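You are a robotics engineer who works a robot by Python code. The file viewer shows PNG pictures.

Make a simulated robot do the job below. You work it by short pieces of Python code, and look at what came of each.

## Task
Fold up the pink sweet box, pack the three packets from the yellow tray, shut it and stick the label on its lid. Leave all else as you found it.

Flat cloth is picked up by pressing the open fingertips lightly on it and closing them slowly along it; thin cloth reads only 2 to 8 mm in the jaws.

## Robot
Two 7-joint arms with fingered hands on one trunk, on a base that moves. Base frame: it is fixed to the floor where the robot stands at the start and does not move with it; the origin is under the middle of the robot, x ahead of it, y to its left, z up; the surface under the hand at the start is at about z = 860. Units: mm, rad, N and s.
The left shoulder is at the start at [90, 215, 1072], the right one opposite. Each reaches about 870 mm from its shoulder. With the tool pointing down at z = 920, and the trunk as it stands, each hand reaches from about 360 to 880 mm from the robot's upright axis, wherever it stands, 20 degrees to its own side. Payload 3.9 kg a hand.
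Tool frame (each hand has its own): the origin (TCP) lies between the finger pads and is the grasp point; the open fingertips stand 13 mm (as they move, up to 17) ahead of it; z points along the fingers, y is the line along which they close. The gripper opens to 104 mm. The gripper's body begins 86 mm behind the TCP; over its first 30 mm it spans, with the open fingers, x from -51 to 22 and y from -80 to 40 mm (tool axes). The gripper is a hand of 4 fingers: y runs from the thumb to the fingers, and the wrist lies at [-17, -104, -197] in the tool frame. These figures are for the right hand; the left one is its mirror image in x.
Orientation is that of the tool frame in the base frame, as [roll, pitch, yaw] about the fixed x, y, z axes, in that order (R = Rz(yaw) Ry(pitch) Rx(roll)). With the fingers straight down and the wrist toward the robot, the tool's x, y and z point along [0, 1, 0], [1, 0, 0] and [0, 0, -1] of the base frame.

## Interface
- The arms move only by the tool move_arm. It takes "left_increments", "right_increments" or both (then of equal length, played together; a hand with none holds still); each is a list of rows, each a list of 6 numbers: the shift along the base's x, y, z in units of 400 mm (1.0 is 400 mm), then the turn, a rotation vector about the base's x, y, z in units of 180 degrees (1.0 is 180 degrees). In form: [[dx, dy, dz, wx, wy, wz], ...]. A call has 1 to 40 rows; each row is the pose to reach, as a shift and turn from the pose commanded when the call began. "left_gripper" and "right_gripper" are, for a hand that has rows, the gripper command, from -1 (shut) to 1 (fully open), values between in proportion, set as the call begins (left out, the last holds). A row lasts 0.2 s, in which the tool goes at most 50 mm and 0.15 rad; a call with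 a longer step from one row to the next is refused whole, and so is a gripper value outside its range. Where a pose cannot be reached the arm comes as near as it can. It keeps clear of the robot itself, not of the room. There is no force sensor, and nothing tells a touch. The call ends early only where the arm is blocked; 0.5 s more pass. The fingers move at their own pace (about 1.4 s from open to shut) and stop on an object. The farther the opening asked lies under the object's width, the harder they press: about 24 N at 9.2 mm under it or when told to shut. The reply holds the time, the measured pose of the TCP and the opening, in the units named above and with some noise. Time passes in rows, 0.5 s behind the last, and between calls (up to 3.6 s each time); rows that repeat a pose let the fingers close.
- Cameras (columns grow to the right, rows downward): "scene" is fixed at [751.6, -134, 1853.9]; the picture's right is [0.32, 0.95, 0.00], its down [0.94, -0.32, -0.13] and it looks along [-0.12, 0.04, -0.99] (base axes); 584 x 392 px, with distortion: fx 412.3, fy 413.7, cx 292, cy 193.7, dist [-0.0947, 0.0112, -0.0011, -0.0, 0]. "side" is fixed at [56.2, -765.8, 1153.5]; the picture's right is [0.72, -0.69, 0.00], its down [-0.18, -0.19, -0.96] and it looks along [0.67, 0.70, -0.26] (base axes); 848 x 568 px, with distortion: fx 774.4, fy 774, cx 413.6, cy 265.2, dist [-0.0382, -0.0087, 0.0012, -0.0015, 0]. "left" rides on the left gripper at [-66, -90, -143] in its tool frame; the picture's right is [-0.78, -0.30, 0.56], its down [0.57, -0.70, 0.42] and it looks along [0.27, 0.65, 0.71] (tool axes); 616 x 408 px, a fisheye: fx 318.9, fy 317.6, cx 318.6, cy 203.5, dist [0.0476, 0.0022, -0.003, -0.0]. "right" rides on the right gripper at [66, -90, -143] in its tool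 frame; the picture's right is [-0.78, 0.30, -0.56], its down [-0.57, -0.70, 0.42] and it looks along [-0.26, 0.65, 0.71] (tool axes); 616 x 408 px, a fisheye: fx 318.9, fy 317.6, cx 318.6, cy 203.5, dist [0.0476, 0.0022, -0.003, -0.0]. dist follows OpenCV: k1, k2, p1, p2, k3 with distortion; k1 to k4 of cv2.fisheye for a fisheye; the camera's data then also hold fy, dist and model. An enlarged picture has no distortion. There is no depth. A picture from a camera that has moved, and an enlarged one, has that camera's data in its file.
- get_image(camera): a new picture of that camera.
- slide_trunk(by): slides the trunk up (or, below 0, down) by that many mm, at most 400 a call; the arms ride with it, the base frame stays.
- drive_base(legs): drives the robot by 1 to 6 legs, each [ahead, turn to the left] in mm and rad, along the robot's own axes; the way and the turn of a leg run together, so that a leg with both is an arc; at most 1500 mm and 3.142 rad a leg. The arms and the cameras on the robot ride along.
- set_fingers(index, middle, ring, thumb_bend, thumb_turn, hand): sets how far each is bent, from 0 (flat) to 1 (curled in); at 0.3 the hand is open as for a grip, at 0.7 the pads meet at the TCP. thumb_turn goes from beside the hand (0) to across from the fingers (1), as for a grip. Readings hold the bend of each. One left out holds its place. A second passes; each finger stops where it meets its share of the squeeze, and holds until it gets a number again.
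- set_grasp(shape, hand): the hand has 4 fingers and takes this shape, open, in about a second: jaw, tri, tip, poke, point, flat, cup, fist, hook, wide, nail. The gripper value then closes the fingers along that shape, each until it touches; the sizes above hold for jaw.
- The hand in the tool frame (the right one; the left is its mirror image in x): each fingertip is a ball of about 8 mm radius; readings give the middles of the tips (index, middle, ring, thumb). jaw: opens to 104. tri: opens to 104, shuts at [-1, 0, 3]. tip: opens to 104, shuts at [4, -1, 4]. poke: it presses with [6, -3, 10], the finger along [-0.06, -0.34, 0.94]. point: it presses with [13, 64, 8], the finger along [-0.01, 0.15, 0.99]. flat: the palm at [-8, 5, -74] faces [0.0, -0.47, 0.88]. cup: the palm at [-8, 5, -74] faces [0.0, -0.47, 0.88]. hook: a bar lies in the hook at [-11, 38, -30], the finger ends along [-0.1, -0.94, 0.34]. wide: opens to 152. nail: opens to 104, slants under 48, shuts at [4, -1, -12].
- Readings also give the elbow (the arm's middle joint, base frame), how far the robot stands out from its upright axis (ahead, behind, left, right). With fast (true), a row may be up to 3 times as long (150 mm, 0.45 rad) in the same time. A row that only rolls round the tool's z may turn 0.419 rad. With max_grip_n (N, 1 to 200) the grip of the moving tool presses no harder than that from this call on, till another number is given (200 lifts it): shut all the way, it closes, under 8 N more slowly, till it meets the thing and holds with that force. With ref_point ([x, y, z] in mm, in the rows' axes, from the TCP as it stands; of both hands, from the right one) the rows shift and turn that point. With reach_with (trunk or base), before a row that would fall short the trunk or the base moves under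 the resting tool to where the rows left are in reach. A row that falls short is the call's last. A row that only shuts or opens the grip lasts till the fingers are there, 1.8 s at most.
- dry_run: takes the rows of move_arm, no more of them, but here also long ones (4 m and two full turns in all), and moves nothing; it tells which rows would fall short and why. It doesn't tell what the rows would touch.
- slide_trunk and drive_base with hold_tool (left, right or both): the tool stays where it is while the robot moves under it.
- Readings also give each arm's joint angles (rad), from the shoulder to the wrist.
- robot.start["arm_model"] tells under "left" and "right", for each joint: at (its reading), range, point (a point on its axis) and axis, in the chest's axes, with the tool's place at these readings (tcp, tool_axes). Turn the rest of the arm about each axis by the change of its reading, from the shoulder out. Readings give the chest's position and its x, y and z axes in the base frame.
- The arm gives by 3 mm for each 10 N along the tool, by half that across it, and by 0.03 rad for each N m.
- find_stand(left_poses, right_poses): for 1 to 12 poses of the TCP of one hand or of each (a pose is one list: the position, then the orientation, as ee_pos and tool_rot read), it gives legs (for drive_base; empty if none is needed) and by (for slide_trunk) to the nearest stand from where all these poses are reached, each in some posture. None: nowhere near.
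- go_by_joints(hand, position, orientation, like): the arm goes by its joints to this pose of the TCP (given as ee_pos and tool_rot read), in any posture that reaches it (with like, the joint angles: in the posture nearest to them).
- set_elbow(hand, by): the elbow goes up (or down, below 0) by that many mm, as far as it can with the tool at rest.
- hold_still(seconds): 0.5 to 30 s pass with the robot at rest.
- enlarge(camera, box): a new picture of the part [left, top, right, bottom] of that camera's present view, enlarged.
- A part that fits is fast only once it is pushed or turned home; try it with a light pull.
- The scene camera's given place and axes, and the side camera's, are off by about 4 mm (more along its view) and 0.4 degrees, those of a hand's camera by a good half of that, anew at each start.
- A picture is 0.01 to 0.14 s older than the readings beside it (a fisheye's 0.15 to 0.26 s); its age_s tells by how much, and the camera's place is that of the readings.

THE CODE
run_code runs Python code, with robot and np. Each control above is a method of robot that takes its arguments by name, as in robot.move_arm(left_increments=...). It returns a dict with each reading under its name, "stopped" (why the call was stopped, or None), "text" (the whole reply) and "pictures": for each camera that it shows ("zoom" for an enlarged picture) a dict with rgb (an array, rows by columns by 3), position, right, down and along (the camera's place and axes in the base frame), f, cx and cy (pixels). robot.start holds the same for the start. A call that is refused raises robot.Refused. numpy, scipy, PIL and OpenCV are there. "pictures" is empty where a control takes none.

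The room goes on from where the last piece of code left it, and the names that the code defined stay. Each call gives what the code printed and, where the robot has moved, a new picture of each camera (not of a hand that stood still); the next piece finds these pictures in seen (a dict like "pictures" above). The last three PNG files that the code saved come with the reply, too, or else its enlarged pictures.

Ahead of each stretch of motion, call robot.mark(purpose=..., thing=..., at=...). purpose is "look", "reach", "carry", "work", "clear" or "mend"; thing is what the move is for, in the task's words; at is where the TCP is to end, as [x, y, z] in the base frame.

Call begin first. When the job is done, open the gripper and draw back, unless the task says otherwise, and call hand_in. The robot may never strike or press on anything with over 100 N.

Request:
begin()

```text
The code runs in /workdir/runs/start0.
t: 0.0
left_ee_pos: [606.6, -30.0, 1083.6]
left_tool_rot: [3.141, 0.0, 1.57]
left_finger_gap: 103.6
left_shape: jaw
left_bend: [0.3, 0.3, 0.3, 0.3, 0.98]
left_fingertips: [[-10.7, 58.2, 3.6], [11.0, 59.9, 3.2], [35.1, 59.6, 0.3], [0.3, -59.8, 0.8]]
left_joint angles: [1.843, 0.721, -1.119, 1.265, -1.826, 1.555, -2.215]
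left_elbow: [350.6, 279.4, 1182.8]
right_ee_pos: [433.9, -423.4, 1067.4]
right_tool_rot: [3.141, 0.0, 1.569]
right_finger_gap: 103.4
right_shape: jaw
right_bend: [0.3, 0.3, 0.3, 0.3, 0.98]
right_fingertips: [[11.5, 58.8, 2.7], [-10.5, 60.1, 3.2], [-35.4, 58.5, 0.3], [-0.3, -60.1, 1.0]]
right_joint angles: [0.74, 2.56, -0.824, 1.911, -0.634, 0.883, 2.866]
right_elbow: [-15.5, -406.0, 1253.5]
trunk travel left (down, up): [-500.0, 440.0]
robot x, y, heading: [0.7, -0.3, -0.001]
stands out: [683.0, 235.0, 351.0, 546.0]
chest position: [-0.1, -0.6, 1047.4]
chest axes: [[1.0, 0.0, -0.0002], [0.0, 1.0, 0.0001], [0.0002, -0.0001, 1.0]]
at 0 s; pictures: scene, right, left, side
```

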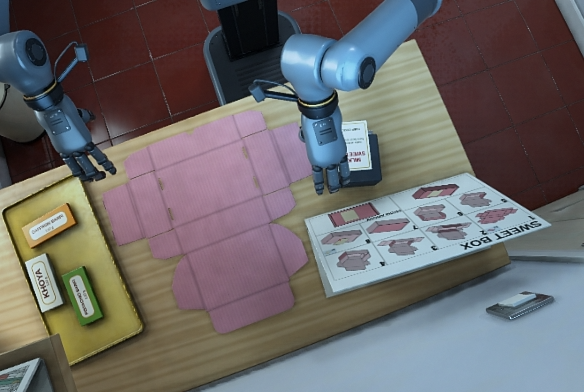

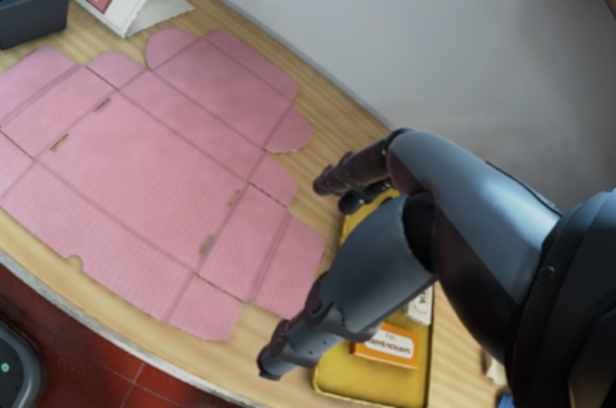

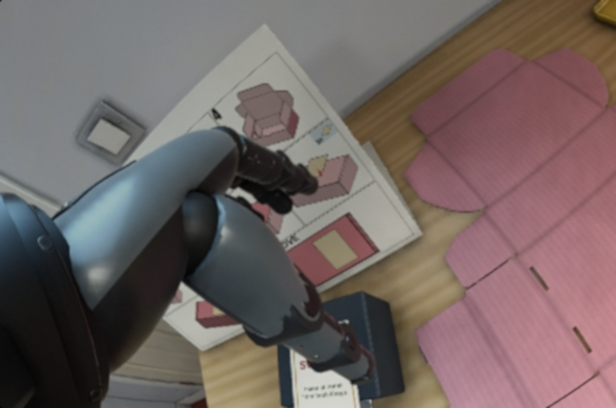

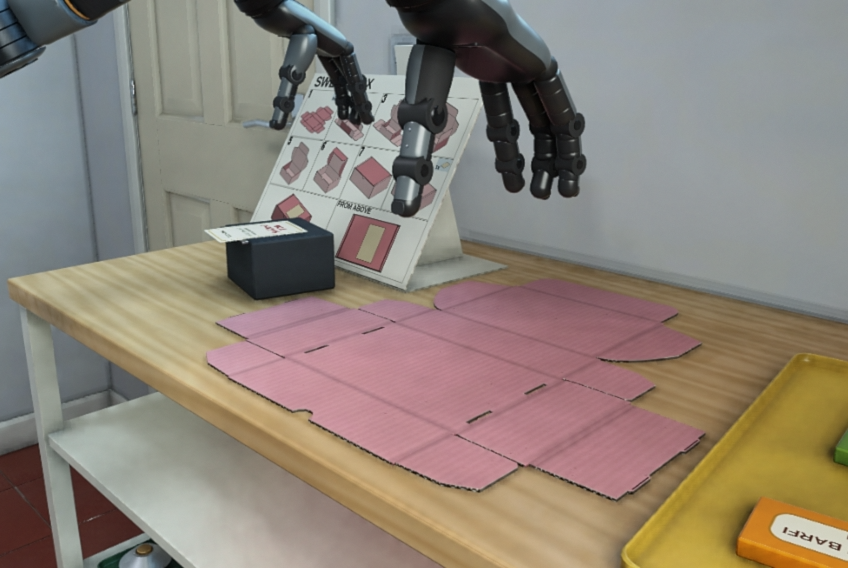

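```python
import cv2, json
from PIL import Image
print(robot.start.keys())
print(json.dumps({k:v for k,v in robot.start.items() if k not in ('pictures','text')}, default=str)[:6000])
r=robot.enlarge(camera='scene', box=[295,160,555,310])
z=r['pictures']['zoom']; print({k:v for k,v in z.items() if k!='rgb'}, z['rgb'].shape)
Image.fromarray(z['rgb'][::-1,::-1]).save('a.png')
r=robot.enlarge(camera='side', box=[240,60,500,300])
z=r['pictures']['zoom']
Image.fromarray(z['rgb']).save('b.png')
r=robot.enlarge(camera='scene', box=[90,95,330,345])
z=r['pictures']['zoom']
Image.fromarray(z['rgb']).save('c.png')
```

```text
dict_keys(['stopped', 'text', 't', 'left_ee_pos', 'left_tool_rot', 'left_finger_gap', 'left_shape', 'left_bend', 'left_fingertips', 'left_joint angles', 'left_elbow', 'right_ee_pos', 'right_tool_rot', 'right_finger_gap', 'right_shape', 'right_bend', 'right_fingertips', 'right_joint angles', 'right_elbow', 'trunk travel left (down, up)', 'robot x, y, heading', 'stands out', 'chest position', 'chest axes', 'pictures', 'arm_model'])
{"stopped": null, "t": 0.0, "left_ee_pos": [606.6, -30.0, 1083.6], "left_tool_rot": [3.141, 0.0, 1.57], "left_finger_gap": 103.6, "left_shape": "jaw", "left_bend": [0.3, 0.3, 0.3, 0.3, 0.98], "left_fingertips": [[-10.7, 58.2, 3.6], [11.0, 59.9, 3.2], [35.1, 59.6, 0.3], [0.3, -59.8, 0.8]], "left_joint angles": [1.843, 0.721, -1.119, 1.265, -1.826, 1.555, -2.215], "left_elbow": [350.6, 279.4, 1182.8], "right_ee_pos": [433.9, -423.4, 1067.4], "right_tool_rot": [3.141, 0.0, 1.569], "right_finger_gap": 103.4, "right_shape": "jaw", "right_bend": [0.3, 0.3, 0.3, 0.3, 0.98], "right_fingertips": [[11.5, 58.8, 2.7], [-10.5, 60.1, 3.2], [-35.4, 58.5, 0.3], [-0.3, -60.1, 1.0]], "right_joint angles": [0.74, 2.56, -0.824, 1.911, -0.634, 0.883, 2.866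], "right_elbow": [-15.5, -406.0, 1253.5], "trunk travel left (down, up)": [-500.0, 440.0], "robot x, y, heading": [0.7, -0.3, -0.001], "stands out": [683.0, 235.0, 351.0, 546.0], "chest position": [-0.1, -0.6, 1047.4], "chest axes": [[1.0, 0.0, -0.0002], [0.0, 1.0, 0.0001], [0.0002, -0.0001, 1.0]], "arm_model": {"left": {"at": [1.84377, 0.72012, -1.11806, 1.26606, -1.82596, 1.55579, -2.21447], "range": [[-1.15192, 2.96706], [-0.40143, 2.56563], [-2.56563, 2.56563], [0.03491, 2.51327], [-2.86234, 2.86234], [-2.00713, 2.00713], [-3.00197, 3.00197]], "point": [[69.8, 153.7, 0.1], [89.6, 215.5, 25.0], [165.9, 243.0, 55.8], [350.9, 279.2, 135.4], [427.0, 209.3, 181.4], [500.8, -13.0, 232.7], [533.9, -13.0, 188.8]], "axis": [[0.0, -0.9554, -0.2954], [-0.2697, -0.2845, 0.92], [-0.8792, -0.3169, -0.3558], [0.4144, -0.14, -0.8993], [-0.4881, 0.7998, -0.3494], [0.6387, 0.6002, 0.4815], [-0.602, 0.0001, 0.7985]], "slides": [false, false, false, false, false, false, false], "tcp": [605.3, -29.8, 36.2], "tool_axes": [[0.0, 1.0, -0.0002], [1.0, 0.0, 0.0003], [0.0003, -0.0002, -1.0]]}, "right": {"at": [0.7395, 2.56005, -0.82327, 1.91079, -0.63303, 0.88296, 2.86653], "range": [[-1.15192, 2.96706], [-0.40143, 2.56563], [-2.56563, 2.56563], [0.03491, 2.51327], [-2.86234, 2.86234], [-2.00713, 2.00713], [-3.00197, 3.00197]], "point": [[69.8, -153.4, 0.1], [83.7, -221.3, 5.2], [46.5, -273.2, 64.0], [-13.9, -407.3, 206.2], [89.3, -451.2, 220.5], [328.8, -440.5, 216.8], [361.9, -440.4, 172.8]], "axis": [[0.0, -0.9553, 0.2956], [-0.7388, -0.1992, -0.6439], [-0.4286, -0.5984, 0.6769], [0.1881, 0.6737, 0.7146], [0.976, -0.2093, -0.0596], [0.2164, 0.9625, 0.1638], [0.6017, 0.0006, -0.7987]], "slides": [false, false, false, false, false, false, false], "tcp": [433.2, -423.5, 20.2], "tool_axes": [[-0.0005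, 1.0, 0.0004], [1.0, 0.0005, -0.0001], [-0.0001, 0.0004, -1.0]]}}}
{'position': array([ 751.6, -134. , 1853.9]), 'right': array([0.3247, 0.9458, 0.    ]), 'down': array([ 0.9379, -0.3219, -0.1291]), 'along': array([-0.1222,  0.0419, -0.9916]), 'f': 881.0, 'cx': -6.5, 'cy': 102.4, 'age_s': 0.05} (391, 584, 3)
at 0 s; pictures: a.png, b.png, c.png
```

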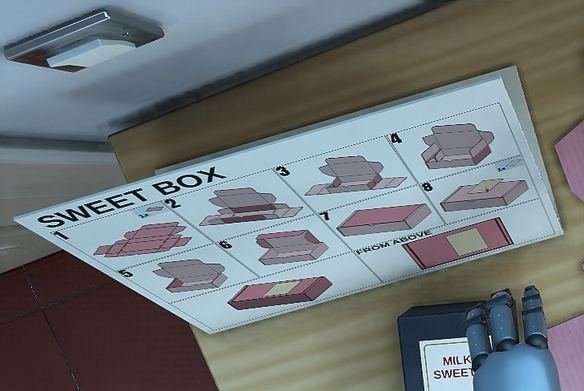

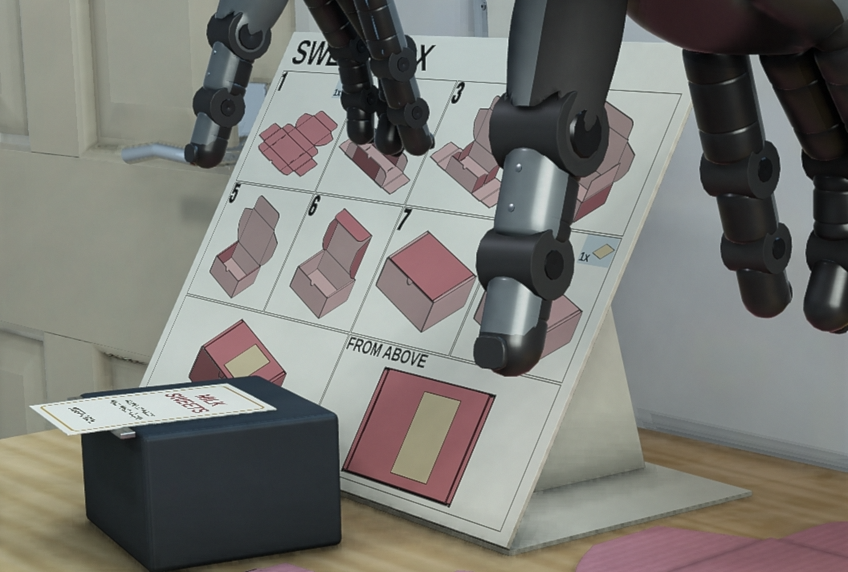

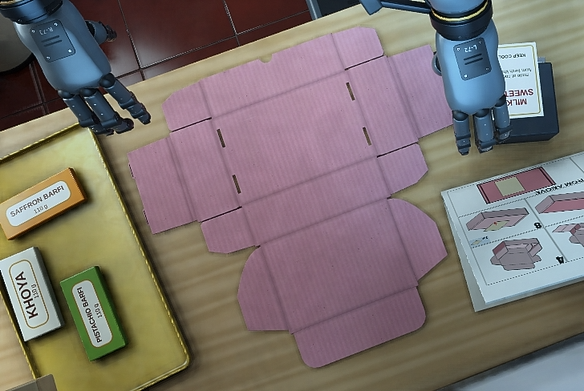

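```python
def zoom(cam, box):
    r=robot.enlarge(camera=cam, box=[int(b) for b in box]); return r['pictures']['zoom']
def save(name,img,s=1):
    im=Image.fromarray(np.ascontiguousarray(img))
    if s!=1: im=im.resize((int(im.width*s),int(im.height*s)),Image.LANCZOS)
    im.save(name)
def proj(p,P):
    P=np.atleast_2d(np.array(P,float))-p['position']
    x=P@p['right'];y=P@p['down'];z=P@p['along']
    a=x/z;b=y/z
    f=p['f'];fy=p.get('fy',f);d=p.get('dist',None)
    if d is not None and len(d):
        if 'fish' in str(p.get('model','')):
            rr=np.hypot(x,y);th=np.arctan2(rr,z);td=th*(1+d[0]*th**2+d[1]*th**4+d[2]*th**6+d[3]*th**8)
            a=td*x/np.maximum(rr,1e-9);b=td*y/np.maximum(rr,1e-9)
        else:
            r2=a*a+b*b;k=1+d[0]*r2+d[1]*r2**2+d[4]*r2**3
            a,b=a*k+2*d[2]*a*b+d[3]*(r2+2*a*a), b*k+d[2]*(r2+2*b*b)+2*d[3]*a*b
    return np.stack([p['cx']+f*a,p['cy']+fy*b],-1)
def ray(p,uv):
    uv=np.array(uv,float).reshape(-1,1,2)
    f=p['f'];fy=p.get('fy',f);d=p.get('dist',None)
    K=np.array([[f,0,p['cx']],[0,fy,p['cy']],[0,0,1]])
    if d is not None and len(d):
        if 'fish' in str(p.get('model','')): n=cv2.fisheye.undistortPoints(uv,K,np.array(d,float))
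        else: n=cv2.undistortPoints(uv,K,np.array(d,float))
    else: n=(uv-[p['cx'],p['cy']])/[f,fy]
    n=n.reshape(-1,2)
    v=n[:,:1]*p['right']+n[:,1:]*p['down']+p['along']
    return v/np.linalg.norm(v,axis=1,keepdims=True)
def onz(p,uv,z):
    v=ray(p,uv);t=(z-p['position'][2])/v[:,2]
    return p['position']+v*t[:,None]
def tri(obs):
    A=np.zeros((3,3));b=np.zeros(3)
    for p,uv in obs:
        v=ray(p,uv)[0];M=np.eye(3)-np.outer(v,v);A+=M;b+=M@p['position']
    X=np.linalg.solve(A,b)
    return X,[float(np.linalg.norm(np.cross(X-p['position'],ray(p,uv)[0]))) for p,uv in obs]
S0=robot.start['pictures']
for k,p in S0.items(): print(k,{a:b for a,b in p.items() if a!='rgb'})
tiles=[]
for box in ([470,175,560,235],[420,175,510,235],[380,200,470,260],[320,215,410,275]):
    z=zoom('scene',box); tiles.append(z['rgb'][::-1,::-1])
print([t.shape for t in tiles])
h=min(t.shape[0] for t in tiles)
save('a.png',np.vstack([np.hstack([t[:h] for t in tiles[:2]]),np.hstack([t[:h] for t in tiles[2:]])]),1.3)
z=zoom('side',[280,90,420,200]);save('b.png',z['rgb'],1.3)
z=zoom('side',[320,180,460,290]);save('c.png',z['rgb'],1.3)
```

```text
scene {'position': array([ 751.6, -134. , 1853.9]), 'right': array([0.3247, 0.9458, 0.    ]), 'down': array([ 0.9379, -0.3219, -0.1291]), 'along': array([-0.1222,  0.0419, -0.9916]), 'f': 412.3, 'cx': 292.0, 'cy': 193.7, 'fy': 413.7, 'dist': array([-0.0947,  0.0112, -0.0011, -0.    ,  0.    ]), 'model': 'radial', 'age_s': 0.05}
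right {'position': array([ 343.6, -357.1, 1210.4]), 'right': array([ 0.2959, -0.7759,  0.5572]), 'down': array([-0.7012, -0.5726, -0.4248]), 'along': array([ 0.6487, -0.265 , -0.7134]), 'f': 318.9, 'cx': 318.6, 'cy': 203.5, 'fy': 317.6, 'dist': array([ 0.0476,  0.0022, -0.003 , -0.    ]), 'model': 'fisheye', 'age_s': 0.214}
left {'position': array([ 514.9,  -94.8, 1226.9]), 'right': array([-0.2976, -0.7755, -0.5567]), 'down': array([-0.7004,  0.5736, -0.4245]), 'along': array([ 0.6487,  0.2636, -0.714 ]), 'f': 318.9, 'cx': 318.6, 'cy': 203.5, 'fy': 317.6, 'dist': array([ 0.0476,  0.0022, -0.003 , -0.    ]), 'model': 'fisheye', 'age_s': 0.177}
side {'position': array([  56.2, -765.8, 1153.5]), 'right': array([ 0.7237, -0.6902,  0.    ]), 'down': array([-0.1823, -0.1911, -0.9645]), 'along': array([ 0.6657,  0.698 , -0.2641]), 'f': 774.4, 'cx': 413.6, 'cy': 265.2, 'fy': 774.0, 'dist': array([-0.0382, -0.0087,  0.0012, -0.0015,  0.    ]), 'model': 'radial', 'age_s': 0.05}
[(391, 584, 3), (391, 584, 3), (391, 584, 3), (391, 584, 3)]
at 0 s; pictures: a.png, b.png, c.png
```

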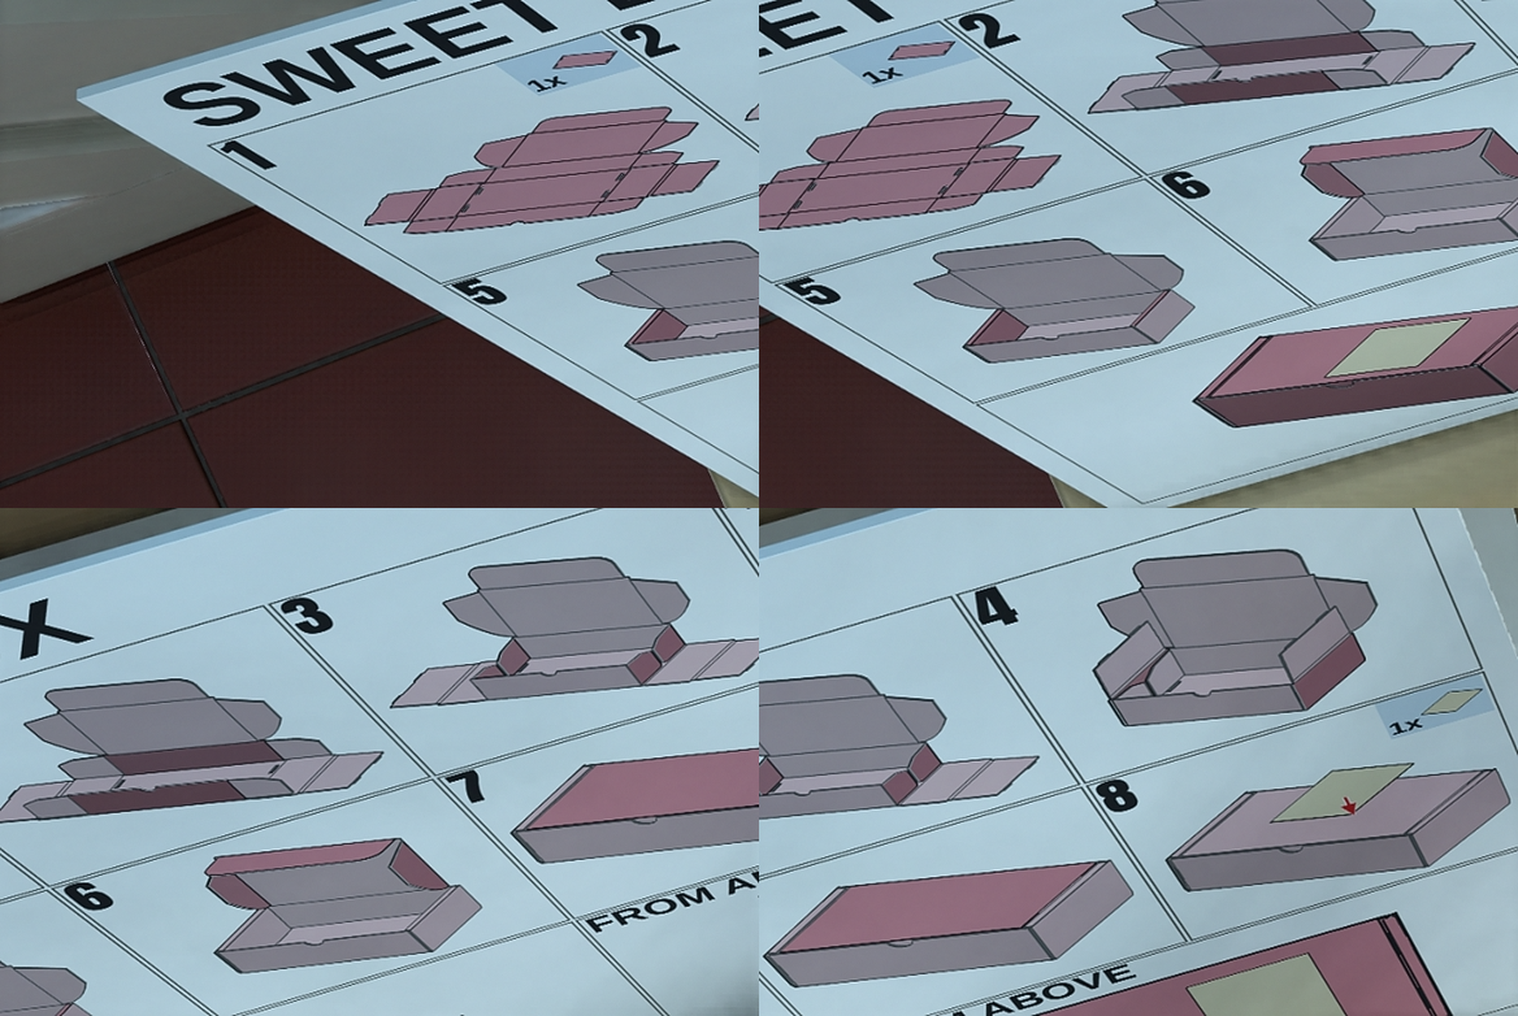

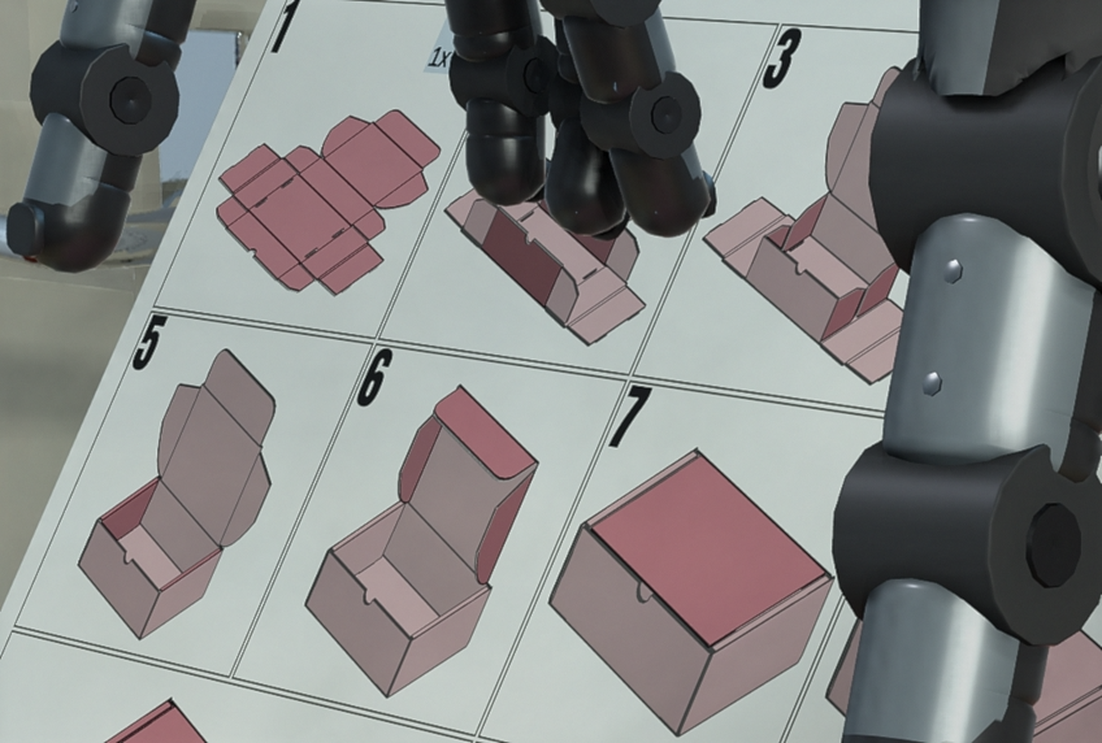

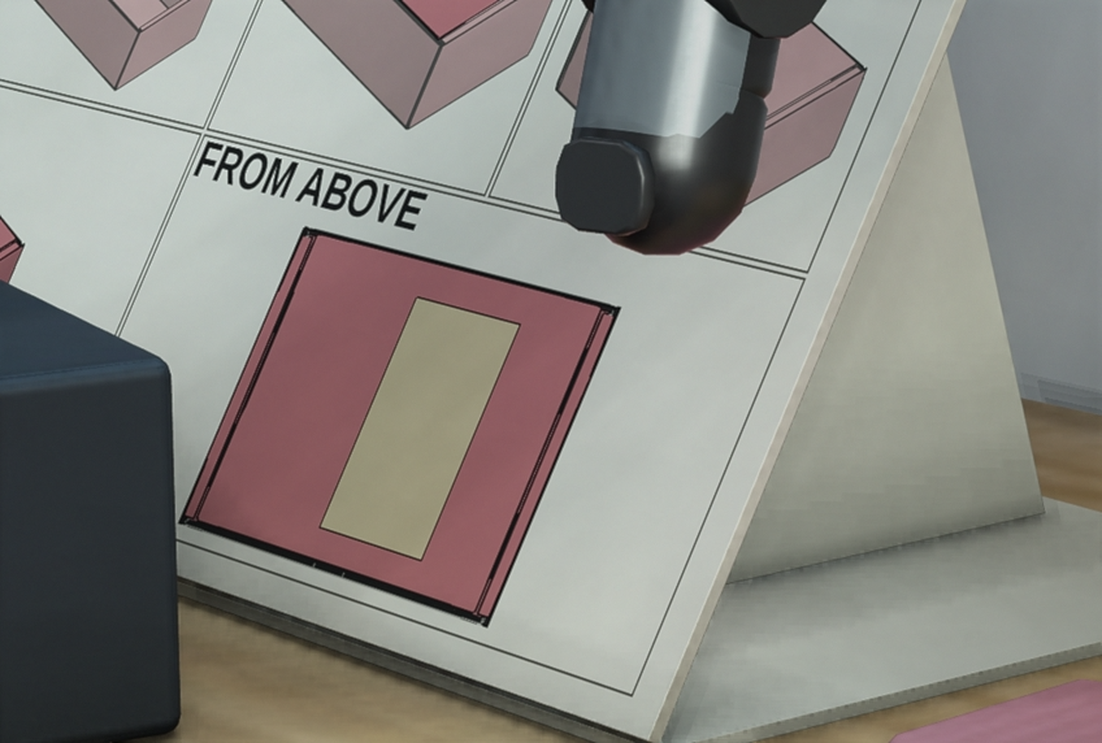

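```python
def ortho(pics,x0,x1,y0,y1,z,res=2.0,grid=20):
    # image: up = +x, left = +y
    xs=np.arange(x1,x0,-1/res); ys=np.arange(y1,y0,-1/res)
    X,Y=np.meshgrid(xs,ys,indexing='ij')
    P=np.stack([X.ravel(),Y.ravel(),np.full(X.size,z)],-1)
    out=np.zeros((*X.shape,3),np.uint8)
    for p in pics:
        uv=proj(p,P).reshape(*X.shape,2).astype(np.float32)
        h,w=p['rgb'].shape[:2]
        m=(uv[...,0]>1)&(uv[...,0]<w-2)&(uv[...,1]>1)&(uv[...,1]<h-2)
        im=cv2.remap(p['rgb'],uv[...,0],uv[...,1],cv2.INTER_CUBIC)
        out[m]=im[m]
    if grid:
        for x in range(int(np.ceil(x0/grid))*grid,int(x1),grid):
            r=int((x1-x)*res); cv2.line(out,(0,r),(12,r),(255,255,0),1); cv2.putText(out,str(x),(14,r+4),0,0.4,(255,255,0),1)
        for y in range(int(np.ceil(y0/grid))*grid,int(y1),grid):
            c=int((y1-y)*res); cv2.line(out,(c,0),(c,12),(255,255,0),1); cv2.putText(out,str(y),(c-14,24+12*((y//grid)%2)),0,0.35,(255,255,0),1)
    return out
def tiles_of(cam,box,w,h):
    L=[]
    nx=int(np.ceil((box[2]-box[0])/(w*0.85)));ny=int(np.ceil((box[3]-box[1])/(h*0.85)))
    for u in np.linspace(box[0],box[2]-w,nx):
        for v in np.linspace(box[1],box[3]-h,ny):
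            L.append(zoom(cam,[u,v,u+w,v+h]))
    return L
T0=tiles_of('scene',[90,95,390,345],105,70)
T1=tiles_of('side',[190,260,720,510],180,120)
save('a.png',ortho(T0,360,900,-600,60,862,2.0))
save('b.png',ortho(T1,360,900,-600,60,862,2.0))
```

```text
at 0 s; pictures: a.png, b.png
```

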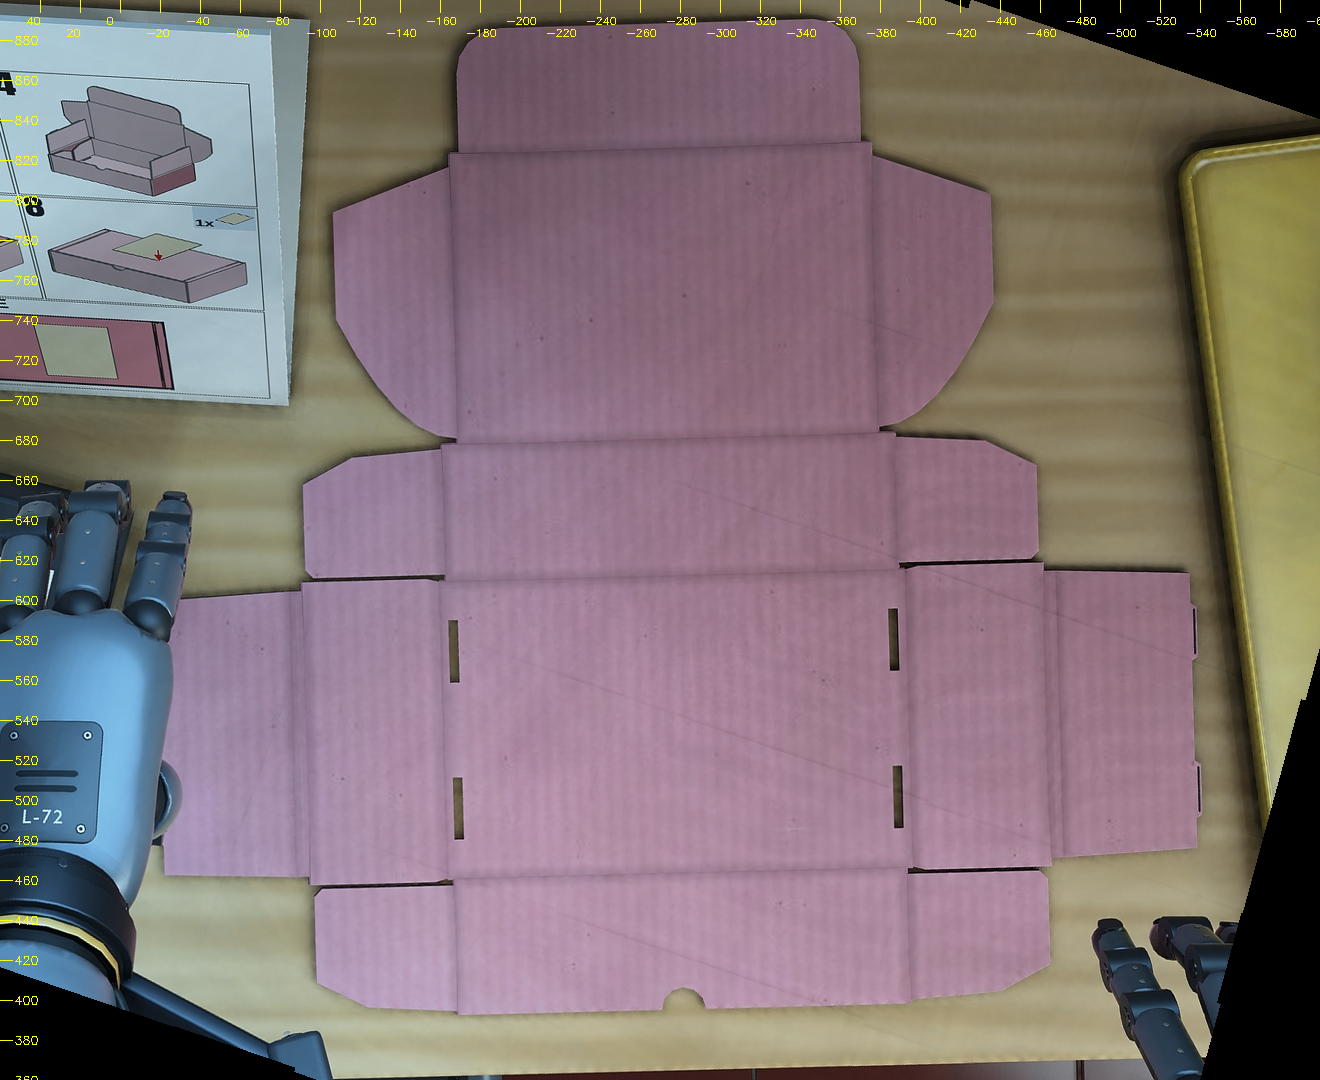

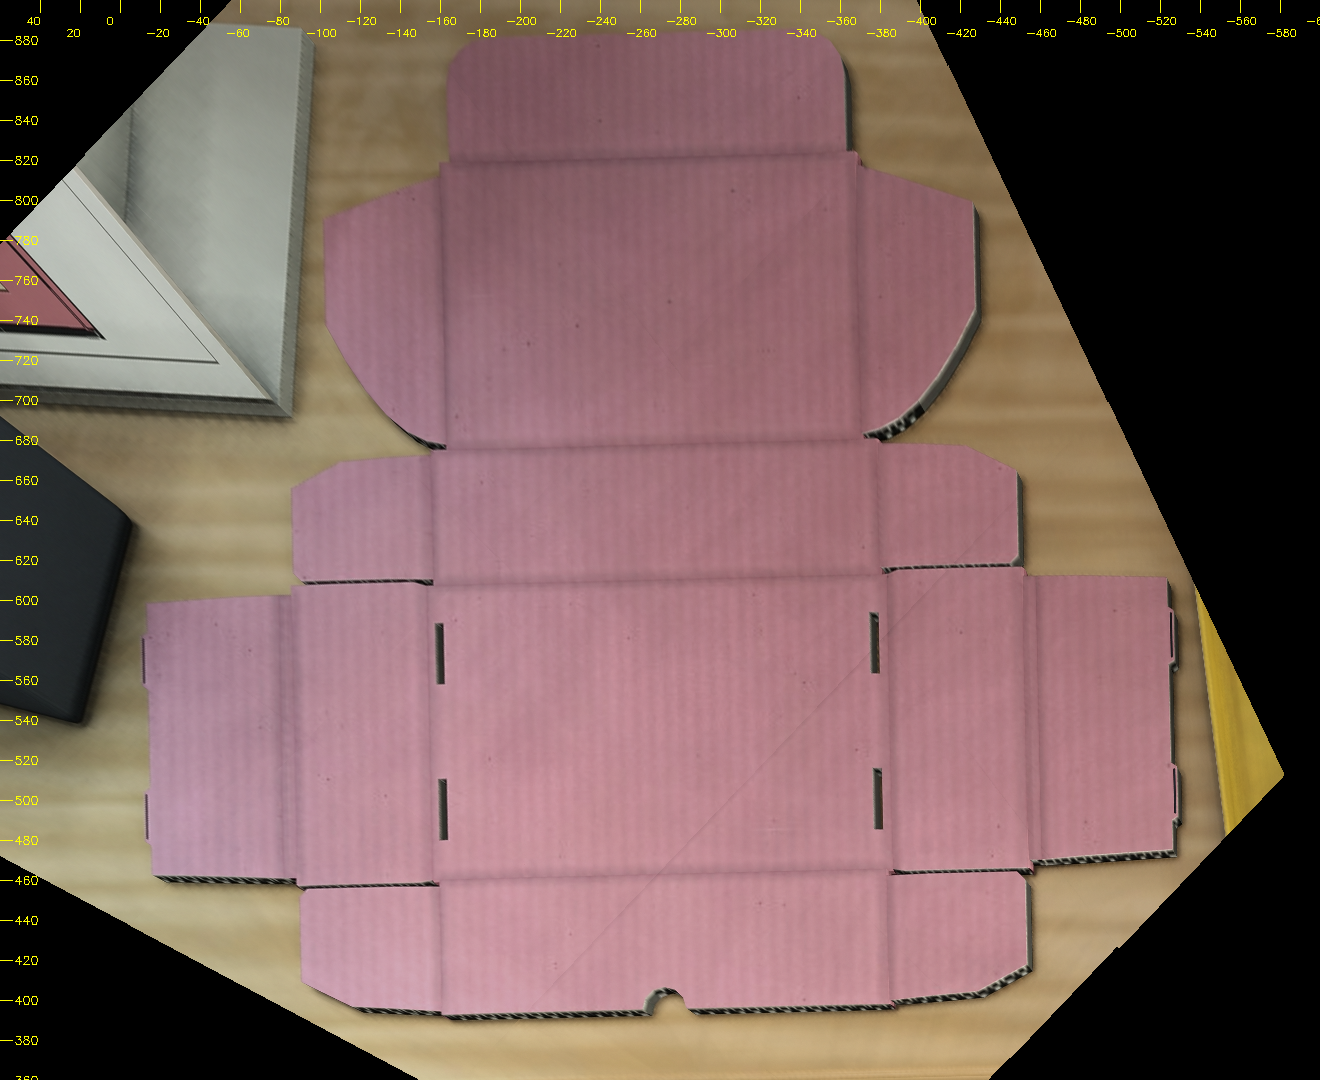

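```python
from scipy.spatial.transform import Rotation as Rot
def Rof(rpy): return Rot.from_euler('xyz',rpy).as_matrix()
ST=robot.start
def tips(st,h):
    return np.array(st[h+'_ee_pos'])+np.array(st[h+'_fingertips'])@Rof(st[h+'_tool_rot']).T
def mark(p,pts,col=(0,255,0),r=3,img=None):
    im=np.ascontiguousarray(p['rgb'].copy()) if img is None else img
    for u in proj(p,pts):
        if np.all(np.abs(u)<5000): cv2.circle(im,(int(round(u[0])),int(round(u[1]))),r,col,1)
    return im
def circ(p,pts,rad=8,col=(0,255,0),img=None):
    im=np.ascontiguousarray(p['rgb'].copy()) if img is None else img
    for P,u in zip(np.atleast_2d(pts),proj(p,pts)):
        d=np.linalg.norm(P-p['position'])
        if np.all(np.abs(u)<5000): cv2.circle(im,(int(round(u[0]*16)),int(round(u[1]*16))),int(16*rad*p['f']/d),col,1,cv2.LINE_AA,4)
    return im
tp=np.vstack([tips(ST,'left'),tips(ST,'right')]);print(tp)
Za=zoom('side',[370,20,640,225]); save('a.png',circ(Za,tp),1.5)
Zb=zoom('side',[250,20,400,135]); Zc=zoom('side',[470,110,610,210])
save('b.png',np.vstack([circ(Zb,tp),circ(Zc,tp)]))
Zd=zoom('scene',[45,125,145,195]);Ze=zoom('scene',[280,135,380,205])
save('c.png',np.vstack([circ(Zd,tp),circ(Ze,tp)]),1.5)
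```

```text
[[ 664.79358418  -40.74634451 1080.03449307]
 [ 666.51062657  -19.04770496 1080.43550051]
 [ 666.2280995     5.05252767 1083.3353222 ]
 [ 546.80074248  -29.65238014 1082.76455946]
 [ 492.72215272 -412.00564537 1064.7348485 ]
 [ 493.98292755 -434.00794563 1064.23561904]
 [ 492.3364832  -458.90502825 1067.13467029]
 [ 373.80016127 -423.59204142 1066.3643817 ]]
at 0 s; pictures: a.png, b.png, c.png
```

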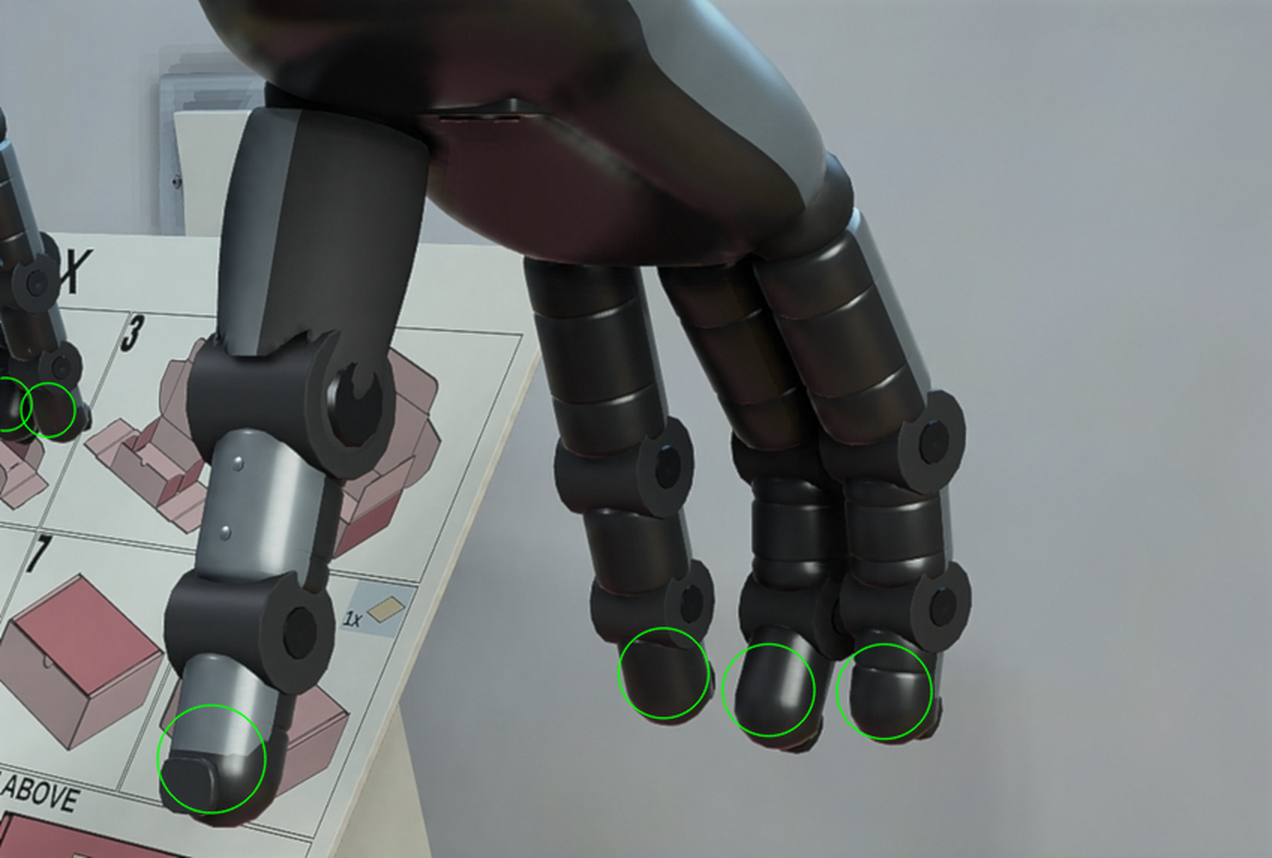

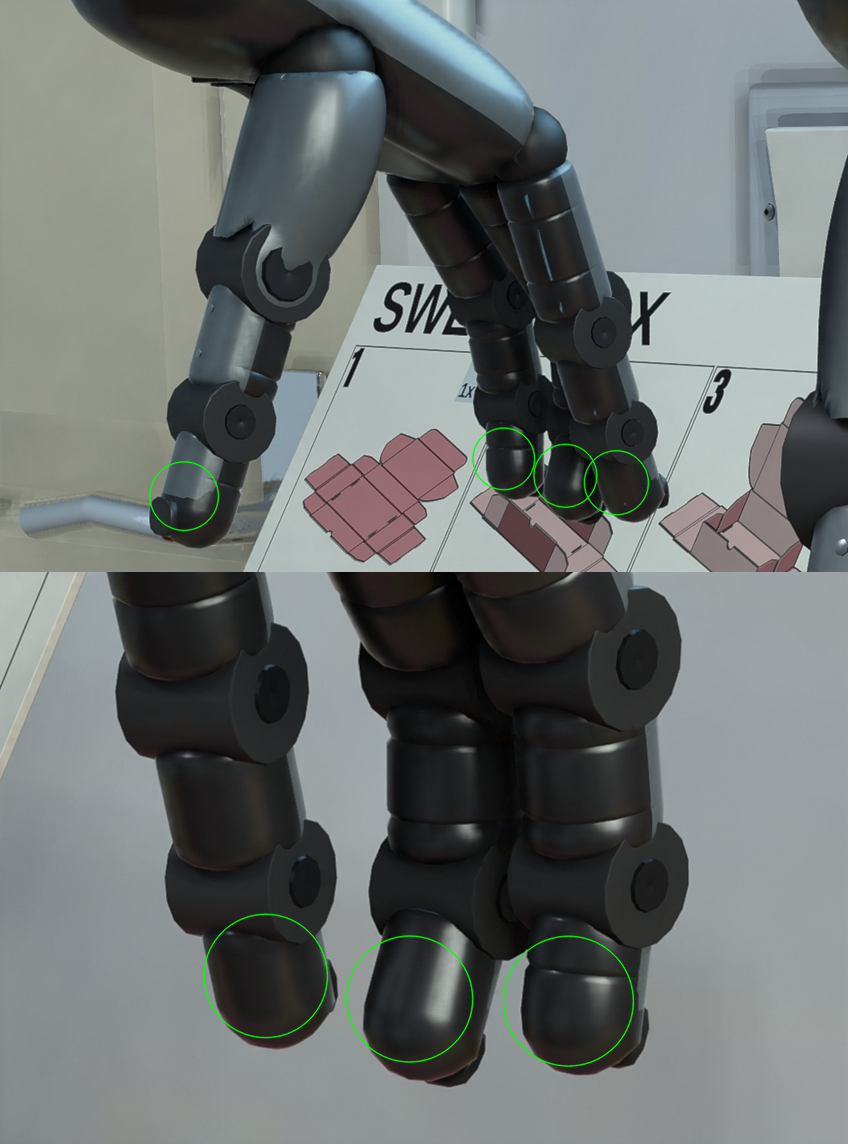

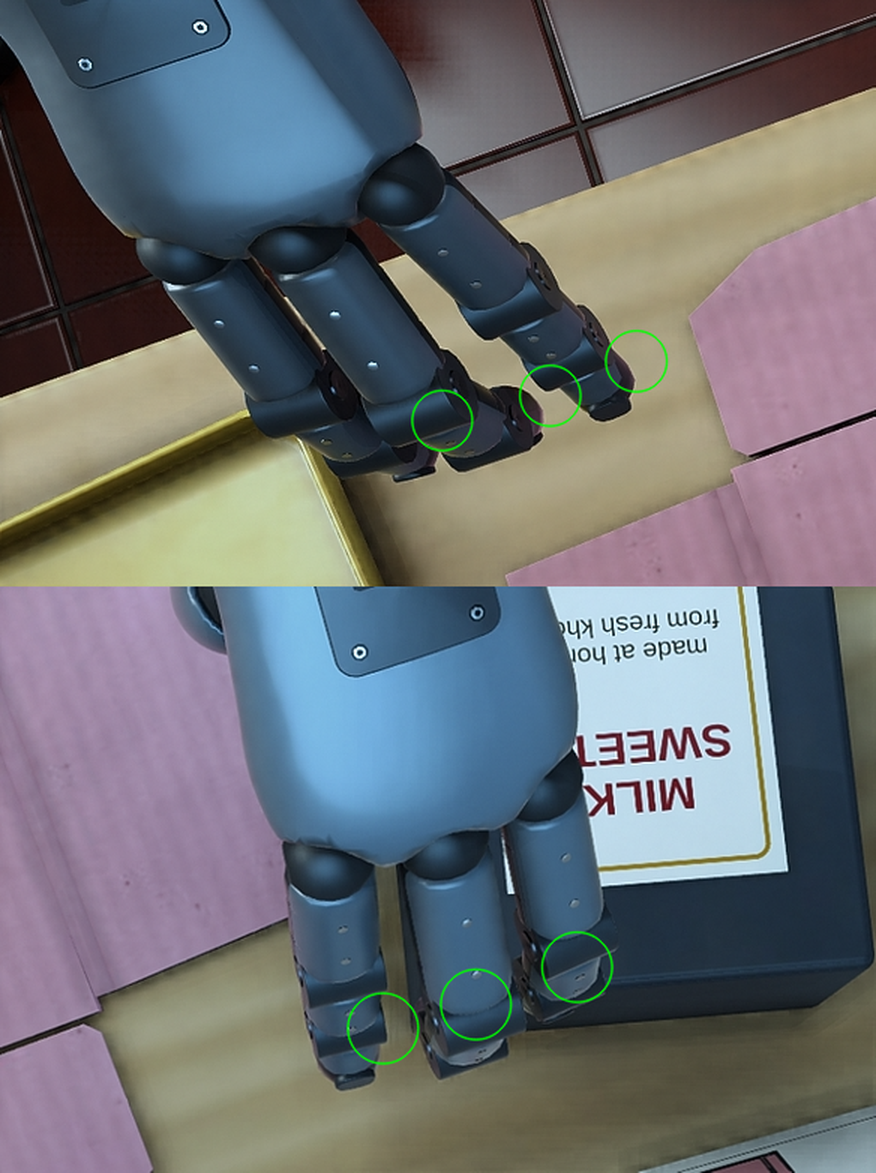

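```python
T2=tiles_of('right',[0,10,350,350],120,80)
T3=tiles_of('left',[390,30,616,408],120,80)
O0=ortho(T0,360,900,-600,60,862,2.0,0);O1=ortho(T1,360,900,-600,60,862,2.0,0)
O2=ortho(T2,360,900,-600,60,862,2.0,0);O3=ortho(T3,360,900,-600,60,862,2.0,0)
save('a.png',ortho(T2,360,900,-600,60,862,2.0))
save('b.png',ortho(T3,360,900,-600,60,862,2.0))
print({k:v for k,v in T2[0].items() if k!='rgb'})
```

```text
{'position': array([ 343.6, -357.1, 1210.4]), 'right': array([ 0.2959, -0.7759,  0.5572]), 'down': array([-0.7012, -0.5726, -0.4248]), 'along': array([ 0.6487, -0.265 , -0.7134]), 'f': 629.9, 'cx': 1077.3, 'cy': 768.8, 'age_s': 0.214}
at 0 s; pictures: a.png, b.png
```

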